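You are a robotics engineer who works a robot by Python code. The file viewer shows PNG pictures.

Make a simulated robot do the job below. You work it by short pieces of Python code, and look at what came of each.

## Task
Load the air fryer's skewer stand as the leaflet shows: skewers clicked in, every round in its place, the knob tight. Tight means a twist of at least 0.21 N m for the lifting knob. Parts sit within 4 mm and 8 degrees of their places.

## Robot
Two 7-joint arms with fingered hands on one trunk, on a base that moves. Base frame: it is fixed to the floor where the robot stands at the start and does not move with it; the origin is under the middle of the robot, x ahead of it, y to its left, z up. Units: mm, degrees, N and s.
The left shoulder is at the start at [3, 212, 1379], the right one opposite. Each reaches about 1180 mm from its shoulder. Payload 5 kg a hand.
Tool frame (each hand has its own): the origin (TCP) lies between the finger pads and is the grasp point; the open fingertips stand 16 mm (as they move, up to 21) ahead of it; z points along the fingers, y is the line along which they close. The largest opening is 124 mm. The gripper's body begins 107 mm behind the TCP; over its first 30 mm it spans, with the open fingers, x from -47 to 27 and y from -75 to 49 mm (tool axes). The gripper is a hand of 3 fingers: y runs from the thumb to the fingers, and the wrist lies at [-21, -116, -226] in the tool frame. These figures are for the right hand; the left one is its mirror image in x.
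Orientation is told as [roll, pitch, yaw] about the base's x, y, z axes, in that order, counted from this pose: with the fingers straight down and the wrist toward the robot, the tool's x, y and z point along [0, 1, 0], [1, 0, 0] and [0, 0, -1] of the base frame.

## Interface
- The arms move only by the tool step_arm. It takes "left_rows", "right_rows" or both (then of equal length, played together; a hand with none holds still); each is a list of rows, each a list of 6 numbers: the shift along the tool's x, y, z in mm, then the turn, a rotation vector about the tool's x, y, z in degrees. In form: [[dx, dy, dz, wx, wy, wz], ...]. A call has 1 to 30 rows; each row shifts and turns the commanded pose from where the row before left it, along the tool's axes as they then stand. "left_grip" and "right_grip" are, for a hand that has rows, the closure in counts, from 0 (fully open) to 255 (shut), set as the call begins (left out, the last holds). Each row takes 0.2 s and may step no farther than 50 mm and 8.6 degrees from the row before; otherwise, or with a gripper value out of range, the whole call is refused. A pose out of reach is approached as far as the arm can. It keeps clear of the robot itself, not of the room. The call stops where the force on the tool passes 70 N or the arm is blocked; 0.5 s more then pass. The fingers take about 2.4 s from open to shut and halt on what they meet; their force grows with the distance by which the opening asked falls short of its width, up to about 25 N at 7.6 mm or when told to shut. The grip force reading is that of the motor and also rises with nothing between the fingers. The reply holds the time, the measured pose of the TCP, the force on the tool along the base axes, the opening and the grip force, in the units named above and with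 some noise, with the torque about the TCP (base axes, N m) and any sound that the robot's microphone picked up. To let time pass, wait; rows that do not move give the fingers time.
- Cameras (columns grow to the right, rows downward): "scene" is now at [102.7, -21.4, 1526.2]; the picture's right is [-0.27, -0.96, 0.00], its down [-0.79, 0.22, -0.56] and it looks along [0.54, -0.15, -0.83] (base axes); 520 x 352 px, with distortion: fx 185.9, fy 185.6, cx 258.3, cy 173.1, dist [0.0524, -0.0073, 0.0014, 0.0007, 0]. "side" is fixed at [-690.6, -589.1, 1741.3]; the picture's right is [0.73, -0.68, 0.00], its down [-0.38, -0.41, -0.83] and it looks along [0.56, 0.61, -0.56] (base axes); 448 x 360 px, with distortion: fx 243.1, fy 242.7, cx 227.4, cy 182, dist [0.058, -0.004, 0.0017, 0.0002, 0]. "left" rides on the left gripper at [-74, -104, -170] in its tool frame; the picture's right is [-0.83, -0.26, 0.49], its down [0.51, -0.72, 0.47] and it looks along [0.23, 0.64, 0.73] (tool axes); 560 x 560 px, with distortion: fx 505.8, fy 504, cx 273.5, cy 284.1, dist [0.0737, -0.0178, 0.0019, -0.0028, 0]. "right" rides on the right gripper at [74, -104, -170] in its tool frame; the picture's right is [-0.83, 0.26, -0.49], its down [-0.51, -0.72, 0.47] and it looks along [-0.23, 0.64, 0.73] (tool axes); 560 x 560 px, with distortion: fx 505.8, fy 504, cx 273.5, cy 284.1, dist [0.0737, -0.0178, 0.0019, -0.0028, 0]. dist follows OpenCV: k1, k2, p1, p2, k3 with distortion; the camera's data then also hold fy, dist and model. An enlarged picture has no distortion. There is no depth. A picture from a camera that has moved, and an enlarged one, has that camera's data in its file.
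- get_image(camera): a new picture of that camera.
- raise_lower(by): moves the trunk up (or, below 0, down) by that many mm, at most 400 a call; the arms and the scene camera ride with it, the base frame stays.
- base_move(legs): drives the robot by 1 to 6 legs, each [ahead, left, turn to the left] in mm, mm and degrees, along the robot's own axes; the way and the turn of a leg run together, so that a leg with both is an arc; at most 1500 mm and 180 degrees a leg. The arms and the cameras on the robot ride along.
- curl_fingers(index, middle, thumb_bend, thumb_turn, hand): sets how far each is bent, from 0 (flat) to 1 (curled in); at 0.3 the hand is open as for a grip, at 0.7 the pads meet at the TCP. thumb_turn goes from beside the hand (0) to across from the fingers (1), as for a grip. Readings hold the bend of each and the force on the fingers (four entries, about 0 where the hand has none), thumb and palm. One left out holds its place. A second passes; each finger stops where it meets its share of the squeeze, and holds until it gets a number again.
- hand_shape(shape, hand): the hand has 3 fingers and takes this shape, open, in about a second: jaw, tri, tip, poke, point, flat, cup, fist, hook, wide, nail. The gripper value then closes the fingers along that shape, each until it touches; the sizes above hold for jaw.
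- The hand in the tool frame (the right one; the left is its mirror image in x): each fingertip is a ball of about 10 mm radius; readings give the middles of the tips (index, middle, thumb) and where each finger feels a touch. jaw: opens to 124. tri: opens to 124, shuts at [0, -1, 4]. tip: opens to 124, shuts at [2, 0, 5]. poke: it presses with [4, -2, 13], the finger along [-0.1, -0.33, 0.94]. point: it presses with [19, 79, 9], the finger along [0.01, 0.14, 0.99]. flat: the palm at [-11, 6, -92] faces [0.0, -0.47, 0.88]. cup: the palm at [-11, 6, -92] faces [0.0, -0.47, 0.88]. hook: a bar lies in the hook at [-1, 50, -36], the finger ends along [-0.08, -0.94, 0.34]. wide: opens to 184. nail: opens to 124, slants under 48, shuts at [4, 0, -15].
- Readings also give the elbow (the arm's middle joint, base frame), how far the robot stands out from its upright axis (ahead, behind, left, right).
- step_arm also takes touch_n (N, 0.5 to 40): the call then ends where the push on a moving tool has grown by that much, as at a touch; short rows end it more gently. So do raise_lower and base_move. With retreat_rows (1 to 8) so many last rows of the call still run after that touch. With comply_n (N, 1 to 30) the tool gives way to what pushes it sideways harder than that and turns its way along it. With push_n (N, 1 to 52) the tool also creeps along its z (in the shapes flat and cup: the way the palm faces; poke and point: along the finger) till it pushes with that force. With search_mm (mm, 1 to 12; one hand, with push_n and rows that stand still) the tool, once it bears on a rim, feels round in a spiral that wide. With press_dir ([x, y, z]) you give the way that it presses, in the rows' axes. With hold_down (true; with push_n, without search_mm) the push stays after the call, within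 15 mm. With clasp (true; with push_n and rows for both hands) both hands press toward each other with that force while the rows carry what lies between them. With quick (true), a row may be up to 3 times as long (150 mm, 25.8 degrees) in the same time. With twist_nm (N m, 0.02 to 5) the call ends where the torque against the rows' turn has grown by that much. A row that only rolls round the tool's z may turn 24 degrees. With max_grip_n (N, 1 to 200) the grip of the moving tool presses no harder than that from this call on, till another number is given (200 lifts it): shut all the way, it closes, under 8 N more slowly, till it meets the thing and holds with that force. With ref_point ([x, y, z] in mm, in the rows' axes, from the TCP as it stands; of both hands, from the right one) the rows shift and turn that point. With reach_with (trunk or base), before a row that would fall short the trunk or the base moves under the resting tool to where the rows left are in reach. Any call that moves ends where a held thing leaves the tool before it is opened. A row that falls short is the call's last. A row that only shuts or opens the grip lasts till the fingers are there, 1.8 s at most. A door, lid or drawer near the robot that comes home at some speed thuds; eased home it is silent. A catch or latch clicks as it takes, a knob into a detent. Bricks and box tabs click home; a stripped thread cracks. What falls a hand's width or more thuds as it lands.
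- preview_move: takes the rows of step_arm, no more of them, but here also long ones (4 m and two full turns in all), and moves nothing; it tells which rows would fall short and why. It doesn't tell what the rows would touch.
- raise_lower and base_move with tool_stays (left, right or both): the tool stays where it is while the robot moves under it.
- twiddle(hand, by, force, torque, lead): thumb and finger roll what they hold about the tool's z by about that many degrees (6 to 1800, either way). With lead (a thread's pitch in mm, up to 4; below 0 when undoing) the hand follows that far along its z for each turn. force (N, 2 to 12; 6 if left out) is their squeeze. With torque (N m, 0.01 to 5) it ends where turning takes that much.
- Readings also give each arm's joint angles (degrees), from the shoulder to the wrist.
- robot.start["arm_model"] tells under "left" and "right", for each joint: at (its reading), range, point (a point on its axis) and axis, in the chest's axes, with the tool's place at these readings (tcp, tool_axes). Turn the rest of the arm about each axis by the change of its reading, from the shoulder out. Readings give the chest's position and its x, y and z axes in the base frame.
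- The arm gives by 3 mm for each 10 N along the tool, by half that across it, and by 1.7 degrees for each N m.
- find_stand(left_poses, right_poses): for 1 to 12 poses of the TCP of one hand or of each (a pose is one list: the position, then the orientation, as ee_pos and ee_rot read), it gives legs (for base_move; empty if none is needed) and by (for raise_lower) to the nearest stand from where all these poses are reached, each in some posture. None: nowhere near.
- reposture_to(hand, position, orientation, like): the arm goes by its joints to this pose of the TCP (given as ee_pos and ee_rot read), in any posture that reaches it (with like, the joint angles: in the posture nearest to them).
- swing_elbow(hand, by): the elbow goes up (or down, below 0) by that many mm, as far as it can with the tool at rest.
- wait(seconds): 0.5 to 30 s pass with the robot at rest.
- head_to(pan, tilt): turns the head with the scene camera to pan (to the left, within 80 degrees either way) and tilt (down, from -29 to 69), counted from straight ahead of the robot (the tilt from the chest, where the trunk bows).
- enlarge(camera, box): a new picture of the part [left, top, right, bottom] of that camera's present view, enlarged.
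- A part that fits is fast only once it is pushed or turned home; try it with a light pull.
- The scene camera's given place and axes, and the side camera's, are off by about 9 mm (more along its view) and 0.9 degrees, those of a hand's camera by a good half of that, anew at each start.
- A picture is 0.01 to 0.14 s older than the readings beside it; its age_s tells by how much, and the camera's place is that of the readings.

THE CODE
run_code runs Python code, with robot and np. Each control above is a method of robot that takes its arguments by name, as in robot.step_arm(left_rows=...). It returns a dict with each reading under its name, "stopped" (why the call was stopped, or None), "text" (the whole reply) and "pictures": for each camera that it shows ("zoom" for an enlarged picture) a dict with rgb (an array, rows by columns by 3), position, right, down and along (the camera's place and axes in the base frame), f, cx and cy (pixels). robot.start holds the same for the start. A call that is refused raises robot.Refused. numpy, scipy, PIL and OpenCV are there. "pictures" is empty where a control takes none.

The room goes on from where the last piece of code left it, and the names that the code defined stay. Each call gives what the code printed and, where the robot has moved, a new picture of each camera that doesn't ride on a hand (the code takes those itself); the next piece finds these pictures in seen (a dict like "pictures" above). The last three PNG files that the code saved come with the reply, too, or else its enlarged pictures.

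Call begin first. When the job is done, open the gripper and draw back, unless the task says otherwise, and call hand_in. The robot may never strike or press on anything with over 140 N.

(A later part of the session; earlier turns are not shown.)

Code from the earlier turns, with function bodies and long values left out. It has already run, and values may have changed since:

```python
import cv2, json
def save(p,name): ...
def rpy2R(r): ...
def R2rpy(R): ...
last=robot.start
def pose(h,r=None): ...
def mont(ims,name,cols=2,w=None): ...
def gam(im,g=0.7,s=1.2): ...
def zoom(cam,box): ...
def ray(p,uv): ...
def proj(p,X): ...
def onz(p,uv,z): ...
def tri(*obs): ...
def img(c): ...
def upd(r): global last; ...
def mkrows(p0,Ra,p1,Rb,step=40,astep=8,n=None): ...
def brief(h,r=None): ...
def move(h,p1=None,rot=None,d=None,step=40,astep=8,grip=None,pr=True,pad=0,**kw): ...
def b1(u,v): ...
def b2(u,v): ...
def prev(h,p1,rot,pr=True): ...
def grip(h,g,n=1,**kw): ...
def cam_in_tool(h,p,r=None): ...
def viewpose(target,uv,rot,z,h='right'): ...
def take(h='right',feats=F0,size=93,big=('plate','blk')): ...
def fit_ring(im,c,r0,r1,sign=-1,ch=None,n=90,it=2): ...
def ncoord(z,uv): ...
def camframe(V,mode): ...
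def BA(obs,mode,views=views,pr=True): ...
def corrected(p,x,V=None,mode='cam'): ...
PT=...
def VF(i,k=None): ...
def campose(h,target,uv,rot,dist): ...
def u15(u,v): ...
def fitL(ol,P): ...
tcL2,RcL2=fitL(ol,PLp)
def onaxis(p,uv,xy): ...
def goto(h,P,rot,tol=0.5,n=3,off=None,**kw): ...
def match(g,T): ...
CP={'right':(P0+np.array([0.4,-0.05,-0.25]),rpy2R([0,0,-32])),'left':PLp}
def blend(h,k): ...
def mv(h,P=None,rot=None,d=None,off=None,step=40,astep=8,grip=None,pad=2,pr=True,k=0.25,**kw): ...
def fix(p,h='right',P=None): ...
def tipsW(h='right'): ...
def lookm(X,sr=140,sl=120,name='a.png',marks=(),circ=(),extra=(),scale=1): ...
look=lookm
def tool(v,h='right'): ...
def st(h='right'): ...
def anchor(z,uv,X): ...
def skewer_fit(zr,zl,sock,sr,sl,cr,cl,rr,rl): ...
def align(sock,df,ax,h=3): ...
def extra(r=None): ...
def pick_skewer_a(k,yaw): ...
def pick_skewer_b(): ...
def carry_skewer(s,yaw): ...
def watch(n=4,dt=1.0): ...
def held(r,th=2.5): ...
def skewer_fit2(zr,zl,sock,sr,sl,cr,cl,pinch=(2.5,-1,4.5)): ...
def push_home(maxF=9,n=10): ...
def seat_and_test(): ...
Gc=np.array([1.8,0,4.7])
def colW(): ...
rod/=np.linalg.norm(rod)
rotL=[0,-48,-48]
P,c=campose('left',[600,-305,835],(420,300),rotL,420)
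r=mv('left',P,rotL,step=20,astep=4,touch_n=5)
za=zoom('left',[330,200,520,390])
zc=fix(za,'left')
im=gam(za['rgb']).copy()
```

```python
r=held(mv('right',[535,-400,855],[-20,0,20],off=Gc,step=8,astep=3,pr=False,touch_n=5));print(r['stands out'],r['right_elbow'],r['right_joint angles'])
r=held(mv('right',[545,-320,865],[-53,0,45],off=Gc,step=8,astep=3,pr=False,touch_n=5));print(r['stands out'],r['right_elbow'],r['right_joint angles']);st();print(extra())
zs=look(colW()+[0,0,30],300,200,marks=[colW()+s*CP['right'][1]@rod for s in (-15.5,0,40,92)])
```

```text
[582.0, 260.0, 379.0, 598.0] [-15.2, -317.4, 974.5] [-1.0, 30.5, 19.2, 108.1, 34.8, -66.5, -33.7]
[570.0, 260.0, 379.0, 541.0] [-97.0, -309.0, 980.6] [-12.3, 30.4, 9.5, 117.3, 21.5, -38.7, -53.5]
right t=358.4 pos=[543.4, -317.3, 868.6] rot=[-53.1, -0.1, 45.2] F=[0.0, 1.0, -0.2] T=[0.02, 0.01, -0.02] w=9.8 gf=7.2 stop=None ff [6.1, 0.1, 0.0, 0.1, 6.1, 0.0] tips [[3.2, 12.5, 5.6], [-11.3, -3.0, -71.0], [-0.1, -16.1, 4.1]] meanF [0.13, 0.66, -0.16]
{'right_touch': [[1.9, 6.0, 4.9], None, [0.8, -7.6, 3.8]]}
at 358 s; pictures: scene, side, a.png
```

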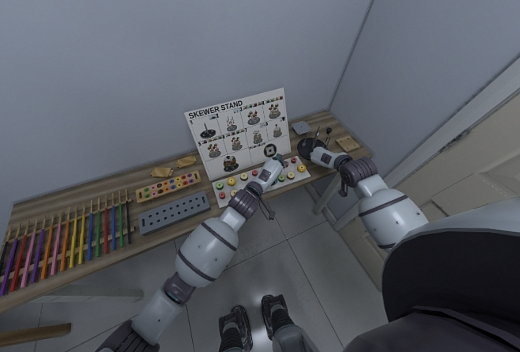

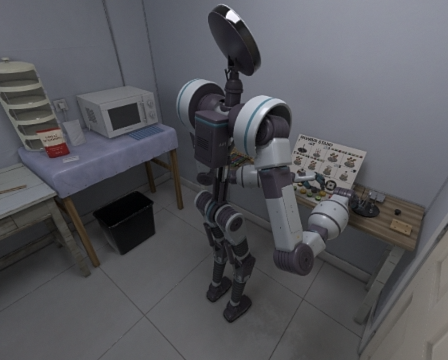

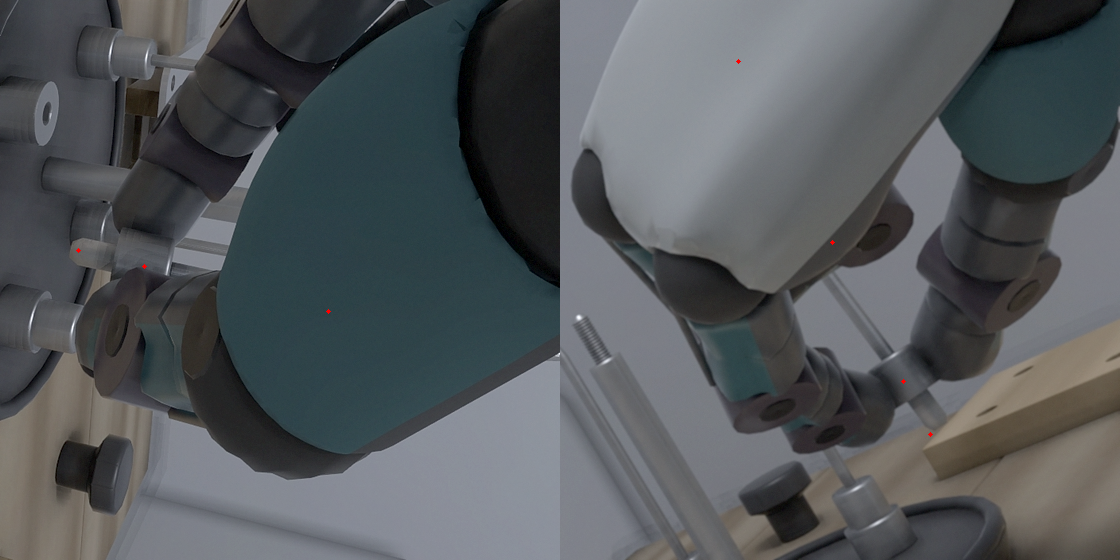

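```python
held(mv('right',PT['sN']+[0,0,40],off=Gc,step=6,pr=False,touch_n=4))
held(mv('right',PT['sN']+[0,0,23],off=Gc,step=4,pr=False,touch_n=3,pad=4));st()
zs=look(PT['sN']+[0,0,22],150,93)
```

```text
right t=363.1 pos=[591.4, -296.4, 848.8] rot=[-52.9, -0.1, 45.1] F=[0.2, 0.4, -0.6] T=[-0.02, -0.01, -0.01] w=11.3 gf=7.2 stop=None ff [6.3, 0.0, 0.1, 0.0, 6.3, 0.1] tips [[3.2, 12.5, 5.6], [-11.3, -3.0, -71.0], [0.9, -16.3, 2.4]] meanF [-0.27, 0.16, -0.48]
at 363 s; pictures: scene, side, a.png
```

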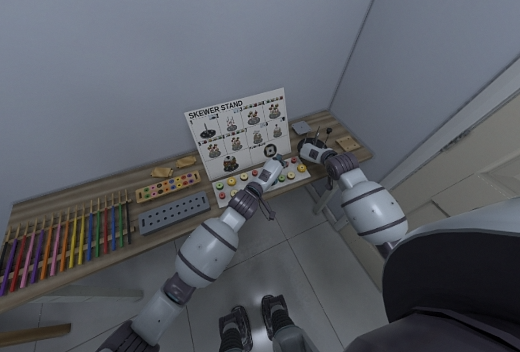

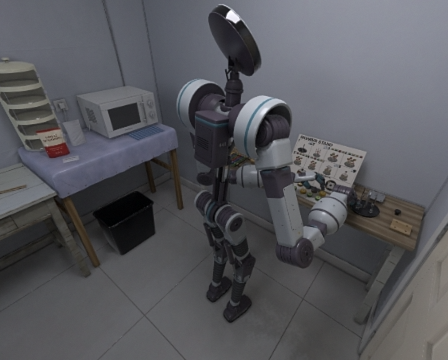

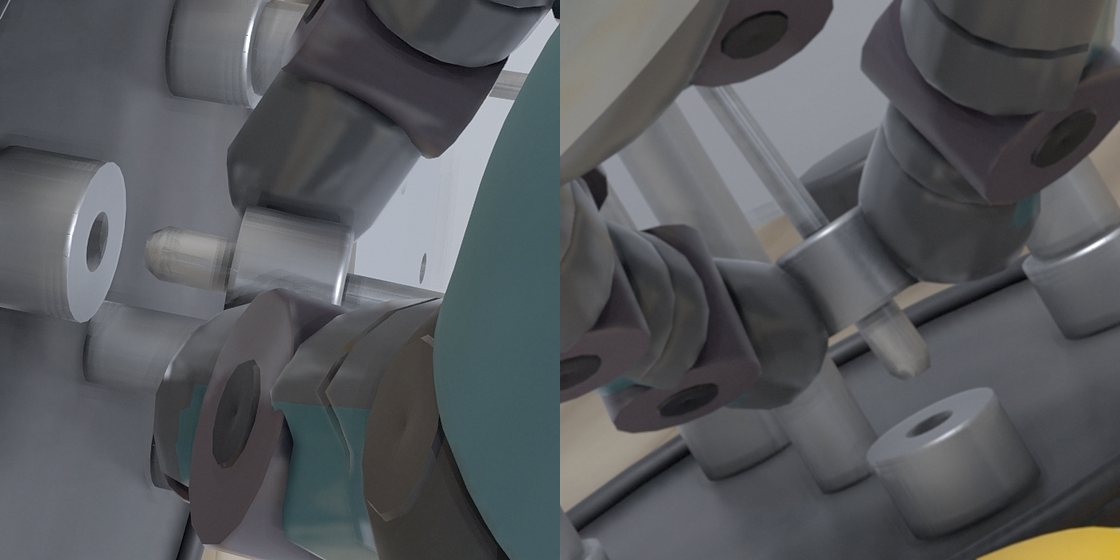

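```python
def skewer_fit3(zr,zl,sock,sr,sl,fr,fl,rr,rl):
    a=anchor(zr,sr,sock);b=anchor(zl,sl,sock)
    f,e=tri((a,fr),(b,fl))
    n1=np.cross(ray(a,fr)[1],ray(a,rr)[1]);n2=np.cross(ray(b,fl)[1],ray(b,rl)[1])
    ax=np.cross(n1,n2);ax/=np.linalg.norm(ax);ax*=np.sign(ax[2])
    print('foot',f-sock,e,'tilt deg',np.degrees(ax[:2]),'anchors',a['position']-zr['position'],b['position']-zl['position'])
    return f-sock,ax
df,ax=skewer_fit3(zs[0],zs[1],PT['sN'],(97,242),(369,424),(147,252),(353,372),(420,302),(152,92))
off=align(PT['sN'],df,ax,h=2.5);print(off);held(upd(robot.wait(seconds=0.5)))
zs=look(PT['sN']+[0,0,18],150,93)
```

```text
foot [-3.02  0.84  7.26] [0.3, 0.3] tilt deg [ 8.17 -1.92] anchors [-0.27 -0.56 -0.3 ] [-0.1   0.15 -0.74]
[16.12 -1.35 12.03]
at 366 s; pictures: scene, side, a.png
```

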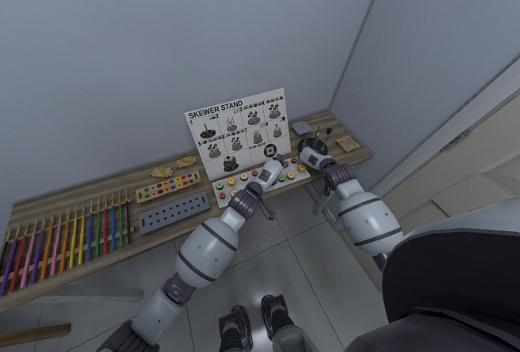

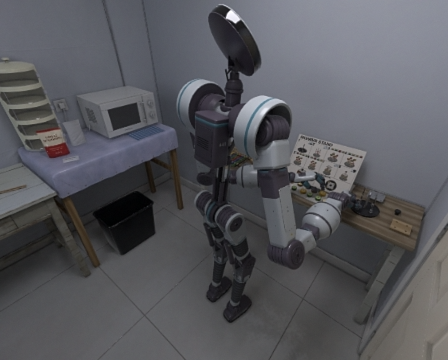

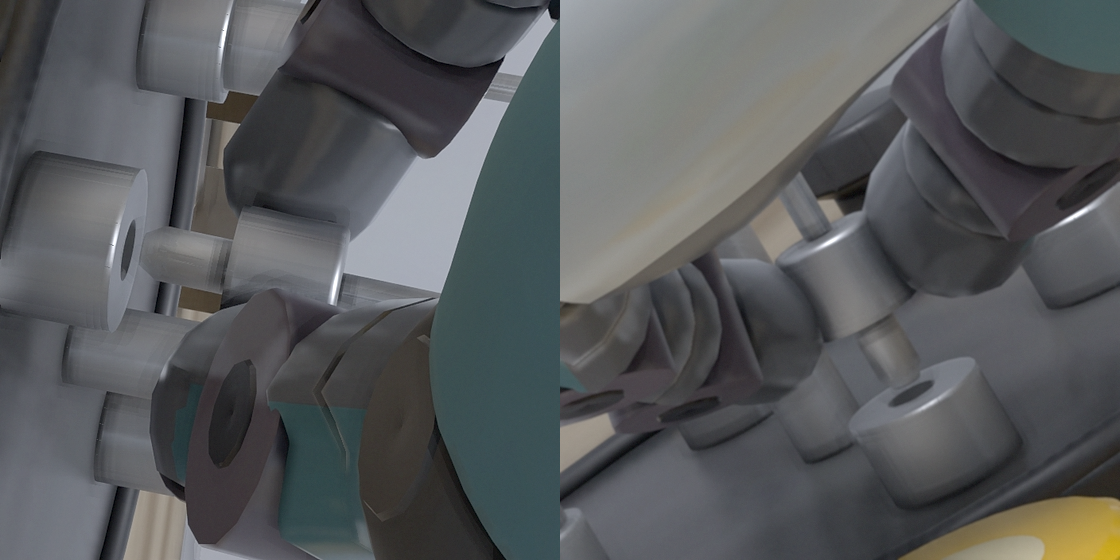

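```python
df,ax=skewer_fit3(zs[0],zs[1],PT['sN'],(128,249),(351,394),(142,251),(346,383),(420,302),(232,190))
print(R2rpy(CP['right'][1]))
mv('right',d=[-df[0],-df[1],0],k=0,pr=False)
r=mv('right',d=[0,0,-df[2]-6],step=1,touch_n=2,k=0,pr=False);st();print(extra())
zs=look(PT['sN']+[0,0,12],150,93,name='a.png')
if not r['stopped']: sn=push_home(maxF=7,n=7);print(extra())
zs=look(PT['sN']+[0,0,12],150,93,name='b.png')
```

```text
foot [-0.38  0.17  1.65] [0.0, 0.0] tilt deg [-0.44  0.11] anchors [-0.29 -0.57 -0.76] [-0.12  0.13 -0.74]
[-60.12  -4.46  45.35]
right t=368.8 pos=[593.0, -295.6, 836.6] rot=[-60.3, -4.3, 45.4] F=[0.3, 0.7, -0.9] T=[0.03, -0.02, 0.0] w=11.3 gf=7.3 stop=None ff [6.3, 0.1, 0.0, 0.1, 6.4, 0.1] tips [[3.2, 12.5, 5.6], [-11.3, -3.0, -71.0], [0.9, -16.3, 2.4]] meanF [-0.26, -0.61, -0.43]
{'right_touch': [[2.9, 5.6, 5.3], None, [0.2, -6.3, 3.2]]}
[592.6, -295.6, 834.2] [0.2, -0.05, -0.22] [6.2, 0.0, 0.1, 0.0, 6.4, 0.0] None
[591.8, -295.1, 834.0] [-0.26, -0.07, -0.4] [6.3, 0.1, 0.1, 0.1, 6.3, 0.1] None
[592.0, -296.4, 834.3] [-0.26, -0.4, -0.36] [6.3, 0.0, 0.0, 0.1, 6.3, 0.0] None
[591.4, -296.2, 831.0] [0.02, 0.0, -0.05] [6.2, 0.1, 0.0, 0.0, 6.3, 0.0] None
[591.2, -296.3, 831.9] [-0.1, -0.16, 2.21] [6.5, 0.1, 0.1, 0.1, 6.3, 0.0] None
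  >> heard: snap
[591.0, -296.3, 831.5] [-0.02, -0.41, 4.71] [6.3, 0.1, 0.0, 0.0, 6.3, 0.0] snap
{'right_touch': [[3.1, 6.8, 4.9], None, [1.9, -7.1, 2.3]], 'heard': 'snap'}
at 375 s; pictures: scene, side, a.png, b.png
```

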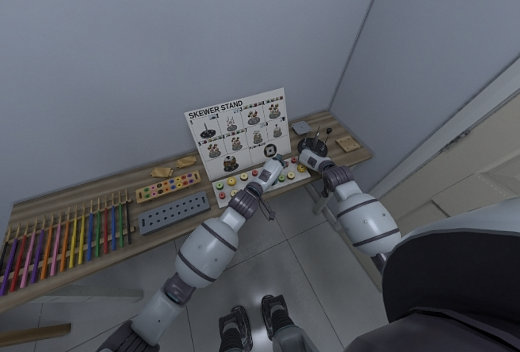

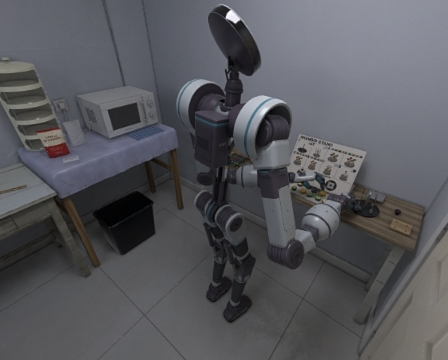

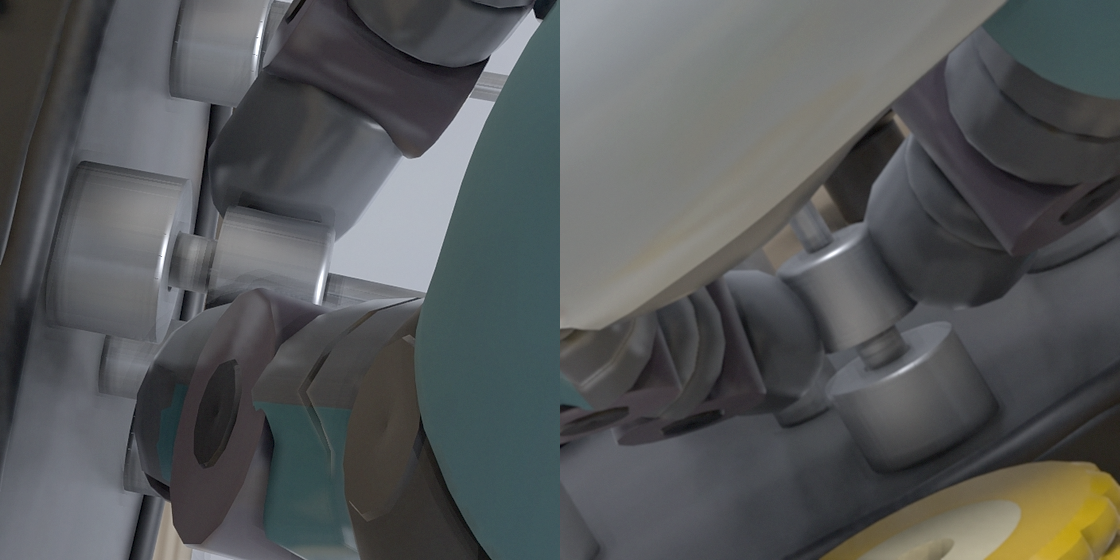

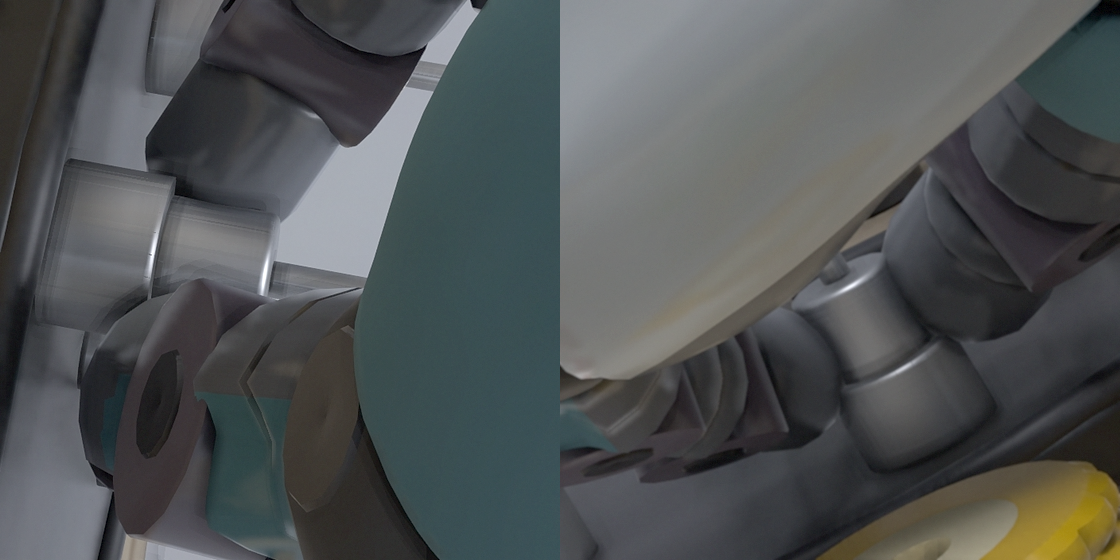

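```python
for dz in (2.5,1.5,1.5):
    r=mv('right',d=[0,0,dz],step=1,k=0,pr=False,pad=4);print(r['right_ee_pos'],r['right_mean force'],r['right_finger forces'],r.get('heard'))
    if r['right_mean force'][2]<-1.8:break
mv('right',d=[0,0,-1.2],k=0,pr=False)
r=grip('right',198,n=6);st();blend('right',0.5)
mv('right',d=[-30,30,18],step=5,touch_n=3)
mv('right',d=[-25,5,45],step=10,touch_n=3)
zs=look(PT['post']+[0,0,-50],0,200)
```

```text
[592.0, -295.6, 831.9] [-2.31, 0.5, -1.34] [5.9, 0.0, 0.0, 0.0, 6.7, 0.0] None
[591.5, -296.2, 833.3] [-1.11, 0.68, -3.33] [5.9, 0.1, 0.1, 0.0, 6.4, 0.1] None
right t=381.3 pos=[591.4, -296.1, 832.9] rot=[-60.2, -4.4, 45.4] F=[0.1, 0.2, 0.3] T=[-0.02, 0.0, 0.0] w=27.7 gf=0.0 stop=None ff [0.0, 0.0, 0.0, 0.0, 0.1, 0.0] tips [[2.0, 22.2, 5.3], [-12.8, -4.2, -56.9], [0.0, -25.2, 3.2]] meanF [-0.16, 0.07, -0.4]
right t=383.9 pos=[563.7, -266.2, 850.2] rot=[-60.2, -4.4, 45.4] F=[0.1, 0.5, 0.0] T=[-0.04, 0.02, 0.02] w=27.7 gf=0.1 stop=None 
right t=386.6 pos=[537.2, -259.4, 895.6] rot=[-60.2, -4.4, 45.4] F=[-1.6, -0.1, 0.6] T=[0.0, 0.03, 0.0] w=27.7 gf=0.0 stop=None
at 387 s; pictures: scene, side, a.png
```

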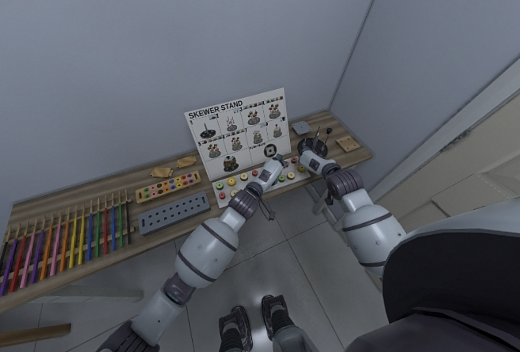

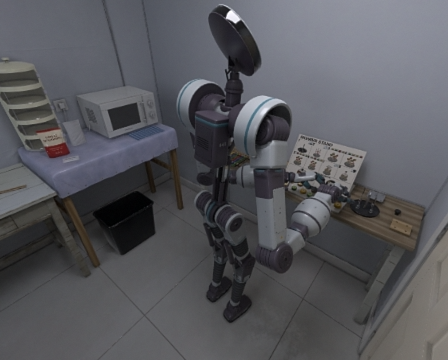

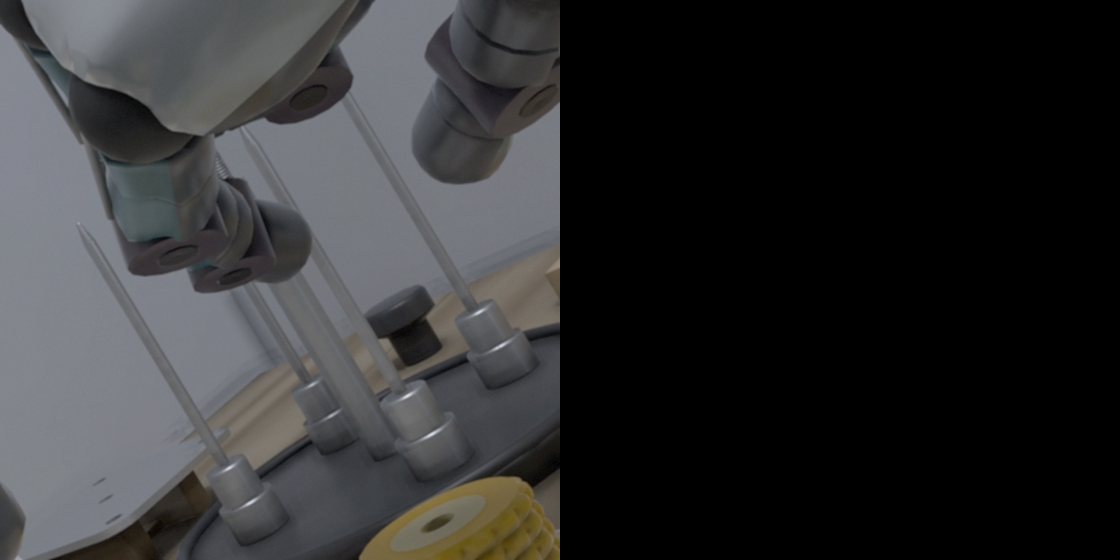

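```python
mv('left',d=[-30,60,70],step=25)
rotL=[0,-32,-55]
P,c=campose('left',[633,-321,870],(420,240),rotL,860);print(P,c)
prev('left',P,rotL)
r=mv('left',P,rotL,step=35,astep=5,touch_n=None) if False else mv('left',P,rotL,step=35,astep=5);print(r['left_elbow'],r['stands out'])
r=mv('right',[510,-290,975],[0,0,10],step=25,astep=5);print(r['right_elbow'],r['right_joint angles'])
upd(robot.hand_shape(shape='jaw',hand='right'));grip('right',150,n=5)
upd(robot.wait(seconds=0.5));CP['left']=pose('left')
zs=look(PT['post']+[0,0,-50],300,110,marks=[PT[k] for k in ('sL','sN','sR','sF','post')],extra=[gam(img('left')['rgb'])])
```

```text
left t=388.2 pos=[485.6, -38.6, 952.1] rot=[0.1, -48.1, -48.0] F=[0.6, 0.0, 0.3] T=[0.01, -0.01, 0.02] w=5.0 gf=0.0 stop=None 
[ 383.7   252.92 1096.89] [ 216.35  360.13 1189.47]
[ 383.7   252.92 1096.89] [0, -32, -55] left hand would fall short: row 4 (row 4: joint 4 at its end (1 is at the shoulder); short by 86.0 mm and 4.0 degrees; the last pose is in reach with the trunk moved by -500.0 mm; with reach_with the robot looks for a place from which the rows are in reach)
left fingertips at the last pose, as now bent (base frame): [[386.0, 238.0, 1099.0], [404.0, 251.0, 1100.0], [380.0, 260.0, 1087.0]]
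  [track reset] left [ 27.3  -71.22 -36.69] [-3.3  -2.78  1.52]
left t=391.0 pos=[411.0, 181.7, 1060.2] rot=[0.4, -36.3, -53.7] F=[-0.5, 0.1, 0.1] T=[0.0, 0.01, 0.01] w=5.0 gf=0.1 stop=None 
  >> left hand out of reach, approached as far as the arm can: row 8 (row 8: joint 4 at its end (1 is at the shoulder); short by 18.0 mm and 1.0 degrees)
[88.9, 766.8, 1139.5] [570.0, 260.0, 706.0, 473.0]
right t=394.4 pos=[510.9, -288.8, 974.7] rot=[-0.2, 0.1, 9.7] F=[0.3, 0.7, 0.0] T=[-0.01, 0.05, 0.0] w=27.7 gf=0.0 stop=None 
[57.3, -237.0, 933.7] [9.5, 19.3, 25.4, 121.7, 34.9, -96.3, -17.4]
at 398 s; pictures: scene, side, a.png
```

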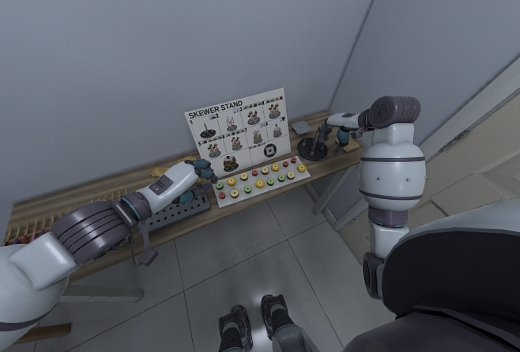

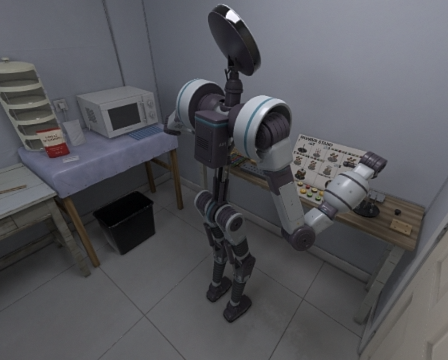

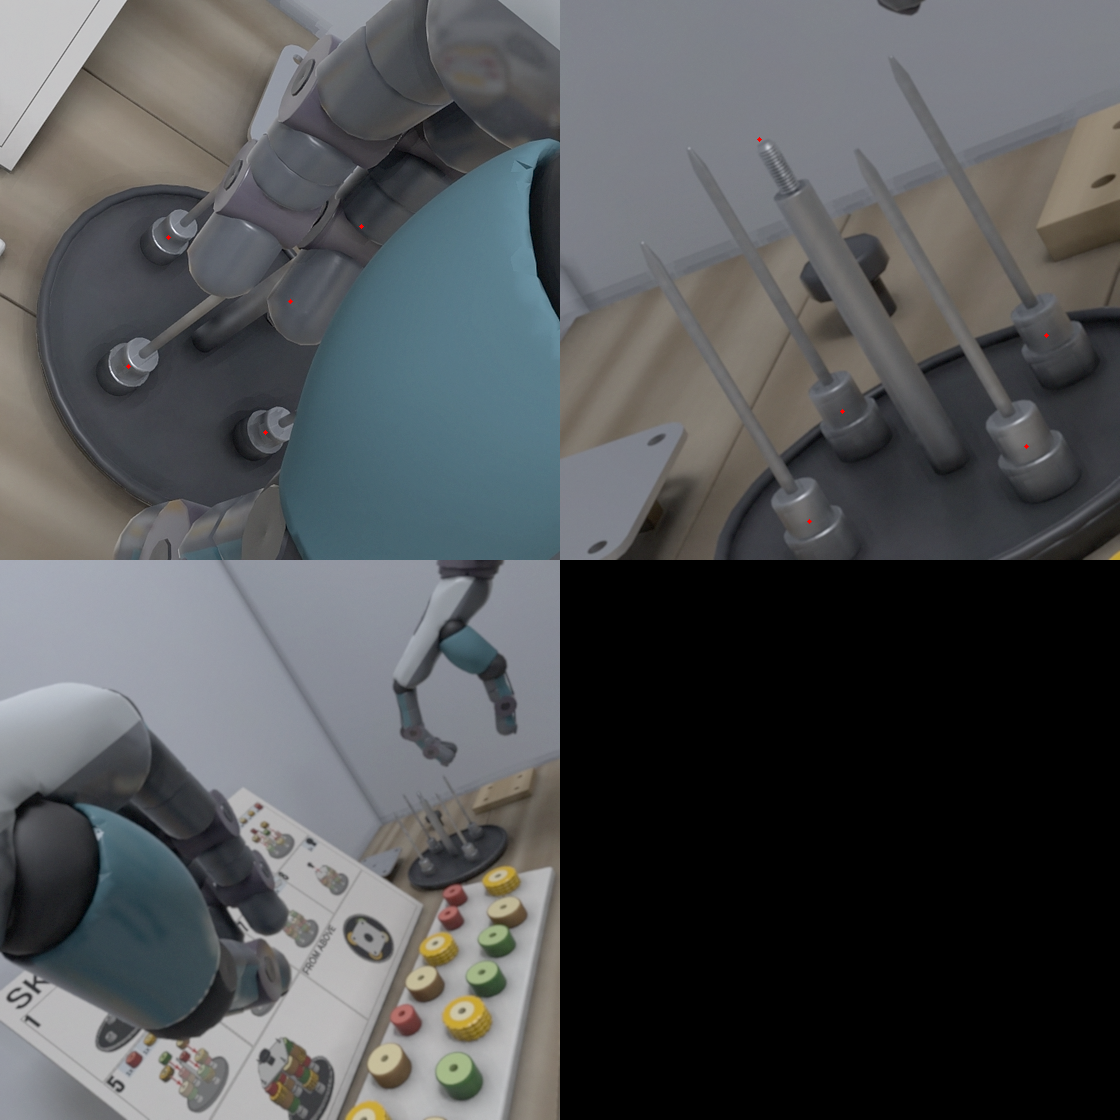

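```python
def ortho(z,P,R,axis,ext,res=4):
    (a0,a1),(b0,b1)=ext
    A,B=np.meshgrid(np.arange(a0,a1,1/res),np.arange(b0,b1,1/res))
    T=np.zeros(A.shape+(3,));T[...,axis]=A;T[...,2]=B
    X=(T.reshape(-1,3)@R.T+P)-z['position']
    w=X@z['along'];u=z['f']*(X@z['right'])/w+z['cx'];v=z['f']*(X@z['down'])/w+z['cy']
    im=cv2.remap(gam(z['rgb']),u.reshape(A.shape).astype(np.float32),v.reshape(A.shape).astype(np.float32),cv2.INTER_CUBIC)
    for a in range(int(np.ceil(a0/20))*20,a1,20):
        x=int((a-a0)*res);im[::3,x]=(255,0,0) if a else (255,255,0);cv2.putText(im,str(a),(x+2,12),0,0.4,(255,255,0))
    for b in range(int(np.ceil(b0/20))*20,b1,20):
        y=int((b-b0)*res);im[y,::3]=(255,0,0) if b else (255,255,0);cv2.putText(im,str(b),(2,y-2),0,0.4,(255,255,0))
    return im
cL=CP['left'][0]+CP['left'][1]@tcL2;Pv=np.array([510,-180,1010.]);az=np.degrees(np.arctan2(*(Pv-cL)[[1,0]]));print(cL,az,proj(fix(img('left'),'left'),Pv))
def zl_(X,s):
    p=fix(img('left'),'left');u,v=proj(p,X);l=int(np.clip(u-s/2,0,560-s));t=int(np.clip(v-s/2,0,560-s));return fix(zoom('left',[l,t,l+s,t+s]),'left')
Pv[2]=960
mv('right',Pv,[0,0,az+90],step=25,astep=5)
ims=[]
for g in (193,160,140):
    r=grip('right',g,n=6);print(g,r['right_grip_width'],r['right_fingertips'])
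    P,R=CP['right'];ims.append(ortho(zl_(P+[0,0,45],200),P,R,1,((-85,90),(-110,25)),3))
mv('right',Pv,[0,0,az+3],step=25,astep=6);print(last['right_joint angles'])
r=grip('right',160,n=6)
P,R=CP['right'];ims.append(ortho(zl_(P+[0,0,45],200),P,R,0,((-85,90),(-110,25)),3))
mont(ims,'a.png')
```

```text
[ 235.56  288.78 1138.51] -59.653978125946196 [424.52 192.67]
right t=400.0 pos=[510.7, -181.2, 960.7] rot=[-0.2, 0.1, 30.3] F=[0.6, -0.2, 0.0] T=[0.01, 0.01, 0.02] w=51.2 gf=0.1 stop=None 
193 30.9 [[8.1, 25.0, 4.9], [-16.5, 25.1, 5.2], [0.3, -26.1, 3.9]]
160 45.0 [[7.5, 32.4, 5.1], [-15.2, 33.1, 4.7], [0.1, -34.1, 4.3]]
140 54.4 [[8.0, 38.1, 4.7], [-15.5, 37.6, 4.7], [0.0, -38.3, 3.3]]
right t=409.3 pos=[511.5, -179.9, 959.7] rot=[0.1, 0.1, -56.5] F=[0.8, -0.3, -0.1] T=[0.03, 0.01, -0.03] w=54.4 gf=0.0 stop=None 
[12.3, 11.3, -2.1, 127.9, -21.3, -111.8, 47.8]
at 411 s; pictures: scene, side, a.png
```

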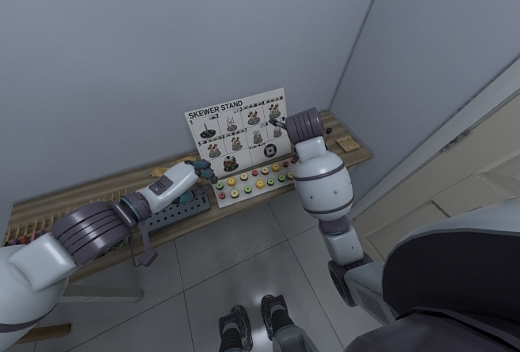

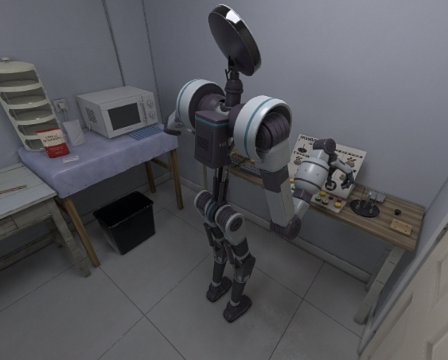

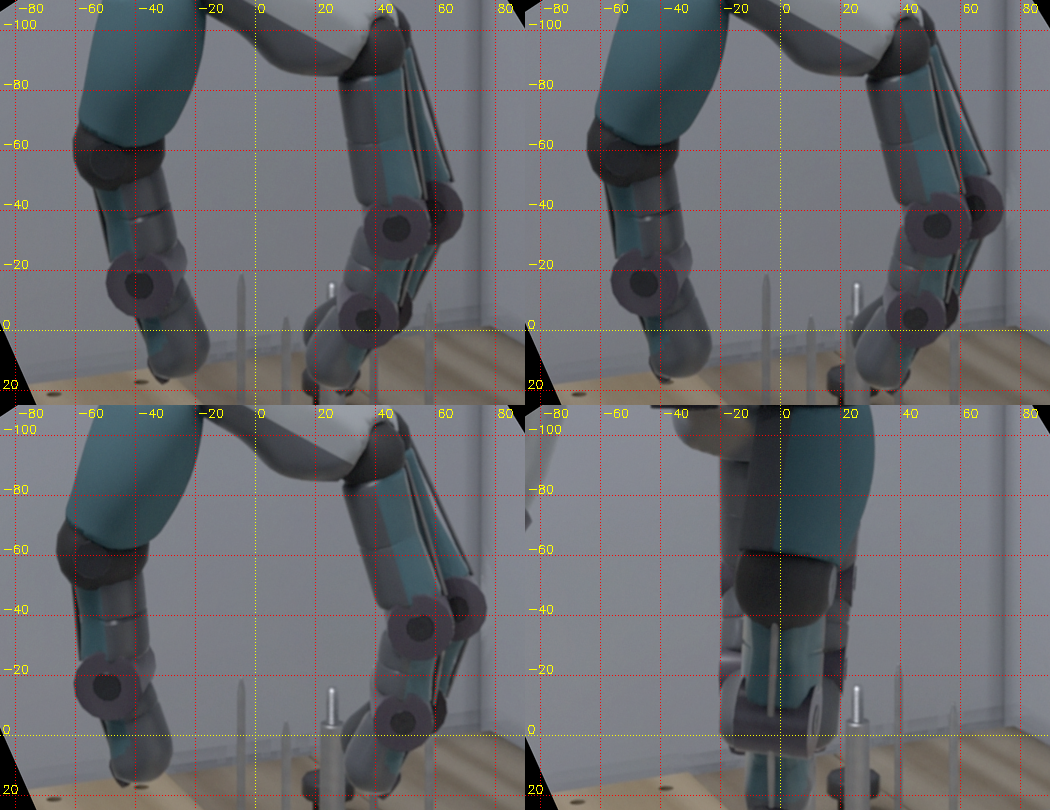

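```python
prev('left',[470,420,1010],[0,-30,-58])
r=mv('left',[470,420,1010],[0,-30,-58],step=30,astep=5);print(r['left_elbow'],r['stands out'])
grip('right',245,n=6)
sv=[]
for P,yaw in [([515,-215,950],-45),([505,-110,950],-45),([495,-5,950],-45),([485,100,950],-45),([475,170,950],-45),([520,110,950],15),([530,0,950],15),([545,-110,950],15),([555,-215,965],15)]:
    r=mv('right',P,[0,0,yaw],step=30,astep=6,pad=4,pr=False);print(r['stopped'],r['right_elbow'],r['right_joint angles'])
    if r['stopped']:break
    sv.append(fix(zoom('right',[0,250,310,560])))
mont([gam(z['rgb']) for z in sv],'a.png',cols=3)
```

```text
[470, 420, 1010] [0, -30, -58] every row is in reach
left t=415.7 pos=[471.6, 418.3, 1008.2] rot=[-0.5, -29.6, -57.9] F=[0.5, -0.5, -0.2] T=[0.02, 0.02, 0.0] w=5.0 gf=0.0 stop=None 
[68.4, 833.6, 1373.7] [566.0, 260.0, 770.0, 409.0]
None [58.1, -200.0, 921.2] [9.0, 16.2, 2.6, 127.8, -9.9, -103.7, 40.9]
None [66.8, -144.4, 913.0] [10.2, 10.4, -9.1, 130.1, -20.3, -108.7, 45.2]
None [78.3, -83.6, 907.9] [11.7, 4.0, -20.6, 128.7, -30.2, -113.0, 49.1]
None [89.8, -21.9, 911.3] [13.1, -2.9, -30.9, 124.2, -39.0, -115.6, 53.7]
None [83.8, 31.9, 915.1] [12.8, -9.0, -36.3, 120.3, -45.5, -115.5, 56.0]
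None [137.9, -201.7, 941.4] [20.2, 18.9, -31.1, 127.3, 10.7, -92.6, 25.0]
None [109.6, -279.7, 963.4] [16.4, 28.3, -20.5, 128.2, 21.6, -87.7, 20.2]
None [76.4, -345.8, 999.1] [12.5, 36.9, -9.9, 124.8, 33.2, -81.0, 14.0]
None [55.8, -393.4, 1038.6] [9.3, 43.8, -0.1, 119.3, 44.8, -76.9, 6.3]
at 434 s; pictures: scene, side, a.png
```

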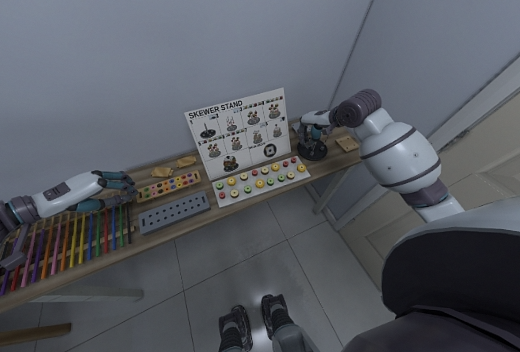

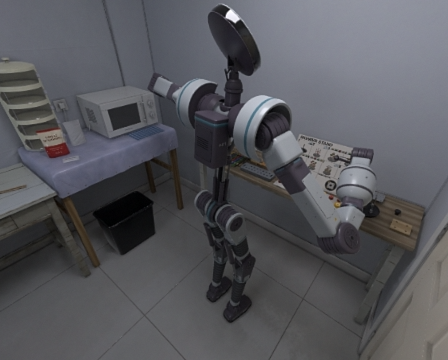

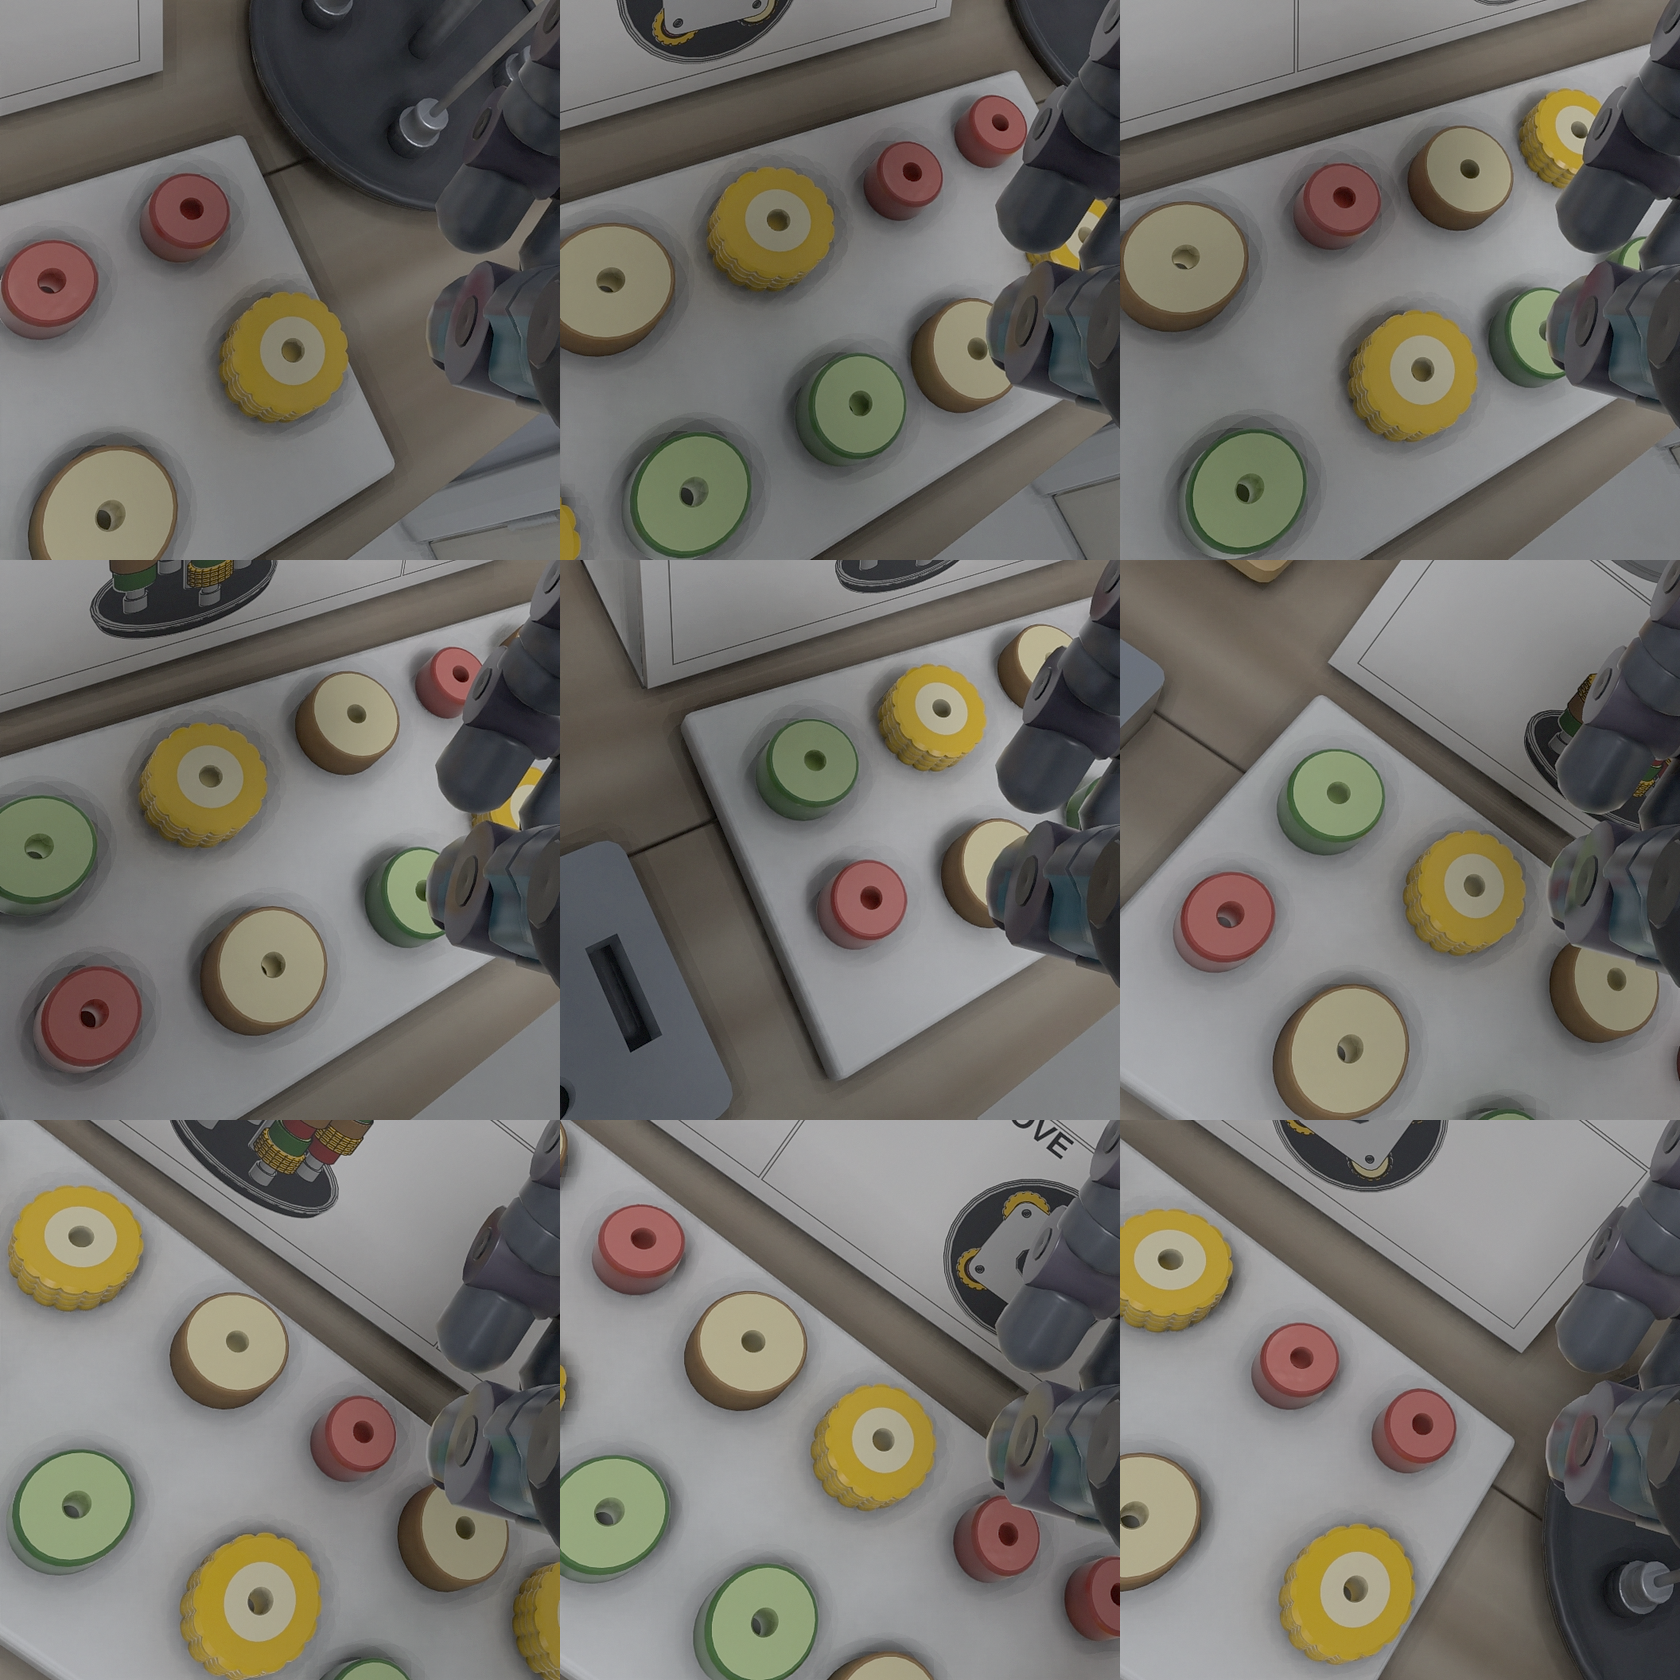

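```python
RO={'B8':[(0,191,208),(1,1001,122),(8,1422,1424)],'B7':[(0,52,281),(1,912,172),(7,1005,1532),(8,1301,1357)],
'B6':[(1,778,219),(2,1579,129),(7,883,1439),(8,1170,1259)],'B5':[(1,610,279),(2,1469,169),(6,465,1527),(7,752,1341)],
'B4':[(2,1344,197),(3,460,674),(6,363,1432),(7,643,1238)],'B3':[(2,1185,257),(3,357,714),(5,1616,979),(6,237,1341)],
'B2':[(3,210,776),(4,941,708),(5,1474,885),(6,80,1237)],'B1':[(3,38,846),(4,815,760),(5,1338,792)],
'F8':[(0,292,350),(8,1355,1588)],'F7':[(0,110,516),(1,978,348),(8,1133,1513)],'F6':[(1,860,403),(7,764,1622)],
'F5':[(1,693,492),(7,608,1511)],'F4':[(2,1422,369),(6,259,1601)],'F3':[(2,1249,490),(6,76,1504)],'F2':[(3,273,964),(5,1349,1048)],'F1':[(3,94,1013),(4,871,898),(5,1230,914)]}
KIND=dict(zip(['B%d'%i for i in range(1,9)]+['F%d'%i for i in range(1,9)],'green corn brown red brown corn red red red brown green corn green green brown corn'.split()))
def lo(i,u,v): return sv[i],(u-560*(i%3),v-560*(i//3))
RP={}
for k,o in RO.items():
    X,e=tri(*[lo(*a) for a in o]);RP[k]=X;print(k,KIND[k],X,e)
print('board',tri(lo(0,243,137),lo(1,1018,72),lo(8,1513,1438)),tri(lo(4,686,717),lo(5,1323,696)))
print('leaflet',tri(lo(0,162,70),lo(8,1522,1352)),tri(lo(4,648,686),lo(5,1329,663)))
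def dia(i,c,e,k):
    z,a=lo(i,*c);_,b=lo(i,*e);return np.linalg.norm(onz(z,a,RP[k][2])-onz(z,b,RP[k][2]))
print('red',dia(0,(3,285),(98,275),'B7'),'corn',dia(7,(826,1440),(935,1440),'B6'),'brown',dia(7,(695,1342),(807,1340),'B5'),'green',dia(1,(810,405),(906,402),'F6'),'hole',dia(7,(740,1341),(765,1341),'B5'))
```

```text
B8 red [ 581.28 -197.55  830.19] [0.3, 0.2, 0.1]
B7 red [ 570.38 -152.18  829.9 ] [0.5, 0.2, 0.8, 0.1]
B6 corn [566.35 -99.82 829.01] [0.5, 0.6, 0.0, 0.4]
B5 brown [561.83 -47.13 827.92] [0.6, 0.3, 0.4, 0.3]
B4 red [562.91   0.92 827.86] [0.4, 0.1, 0.6, 0.2]
B3 brown [556.21  52.56 829.  ] [0.5, 0.3, 0.8, 0.7]
B2 corn [547.01 111.65 828.55] [0.7, 0.1, 0.8, 0.7]
B1 green [540.03 165.26 827.54] [0.8, 0.5, 0.3]
F8 corn [ 528.16 -213.76  829.79] [0.1, 0.1]
F7 brown [ 504.02 -150.43  831.67] [0.2, 0.0, 0.1]
F6 green [ 502.17 -105.38  830.64] [0.1, 0.1]
F5 green [497.32 -52.63 831.34] [0.2, 0.2]
F4 corn [501.33  -5.06 827.28] [0.7, 0.7]
F3 green [488.01  53.43 829.34] [0.5, 0.5]
F2 brown [485.17 110.8  825.09] [0.0, 0.0]
F1 red [490.45 162.89 827.58] [0.7, 0.5, 0.2]
board (array([ 607.63, -229.08,  814.22]), [0.4, 0.7, 0.8]) (array([572.61, 194.2 , 806.31]), [0.5, 0.5])
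leaflet (array([ 643.06, -212.43,  806.42]), [0.6, 0.6]) (array([587.64, 202.27, 801.87]), [0.2, 0.2])
red 25.08271922523932 corn 37.810102622369484 brown 35.62521296826844 green 30.950757106648762 hole 7.95049458361051
at 434 s; pictures: none, as the robot has not moved
```

```python
mv('right',[520,-200,965],[0,0,0],pr=False)
upd(robot.hand_shape(shape='tri',hand='right'))
for g in (160,180,200):
    r=grip('right',g,n=6);print(g,r['right_grip_width'],r['right_fingertips'])
for k,o in RO.items(): RP[k]=np.mean([onz(*lo(*a),829.) for a in o],0)
RAD={'red':13,'green':15.7,'brown':18,'corn':19.5}
def segd(p,a,b):
    a=np.array(a,float);b=np.array(b,float);t=np.clip((p-a)@(b-a)/max((b-a)@(b-a),1e-9),0,1);return np.linalg.norm(p-a-t*(b-a))
nL=np.array([np.cos(np.radians(7.7)),np.sin(np.radians(7.7))])
def clear(k,yaw,left,xi=11,xm=-14,ox=-1.5,oy=1):
    R=rpy2R([0,0,yaw])[:2,:2];c=RAD[KIND[k]]+10+2.5;m=99
    for j in left:
        if j==k: continue
        p=R.T@(RP[j][:2]-RP[k][:2])+[ox,oy];rj=RAD[KIND[j]]
        m=min(m,segd(p,(xi,c),(xi,c+8))-11-rj,segd(p,(xm,c),(xm,c+16))-11.5-rj,segd(p,(0,-c-1),(0,-c-1))-12-rj)
    lf=99
    for (x,y,z) in [(xi+12,c+29,-40),(xm-12,c+41,-36),(xm+12,c+41,-36),(xm-12,c+27,-5),(xm+12,c+27,-5),(xi+12,c+22,-9)]:
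        w=RP[k][:2]+R@np.array([x-ox,y-oy]);zz=829-z
        if w[1]>-225: lf=min(lf,(np.array([643,-212.4])-w)@nL+0.3*(zz-805))
    return m,lf
def bestyaw(k,left):
    sc=[(min(min(*clear(k,y,left)),8)-abs(y)*0.01,y) for y in range(-52,46,3)]
    return max(sc)
ALL=list(RP)
for k in ALL: print(k,KIND[k],np.round(bestyaw(k,ALL),1))
```

```text
160 47.2 [[12.1, 33.0, 5.1], [-11.5, 33.0, 5.0], [0.0, -33.7, 3.8]]
180 36.6 [[12.8, 27.8, 5.2], [-12.1, 27.5, 5.0], [0.3, -28.9, 3.2]]
200 27.5 [[12.9, 23.0, 4.9], [-11.6, 23.0, 4.3], [0.5, -23.5, 2.7]]
B8 red [  7.8 -22. ]
B7 red [ 8. -1.]
B6 corn [  7.8 -16. ]
B5 brown [  7.8 -13. ]
B4 red [  6.5 -16. ]
B3 brown [  4. -28.]
B2 corn [  4.2 -28. ]
B1 green [  1.9 -25. ]
F8 corn [  7.6 -37. ]
F7 brown [  4.1 -10. ]
F6 green [-2.3 -4. ]
F5 green [  1.2 -34. ]
F4 corn [ 1.1 44. ]
F3 green [ 3.8 41. ]
F2 brown [  0.1 -43. ]
F1 red [ -2.7 -46. ]
at 443 s; pictures: scene, side
```

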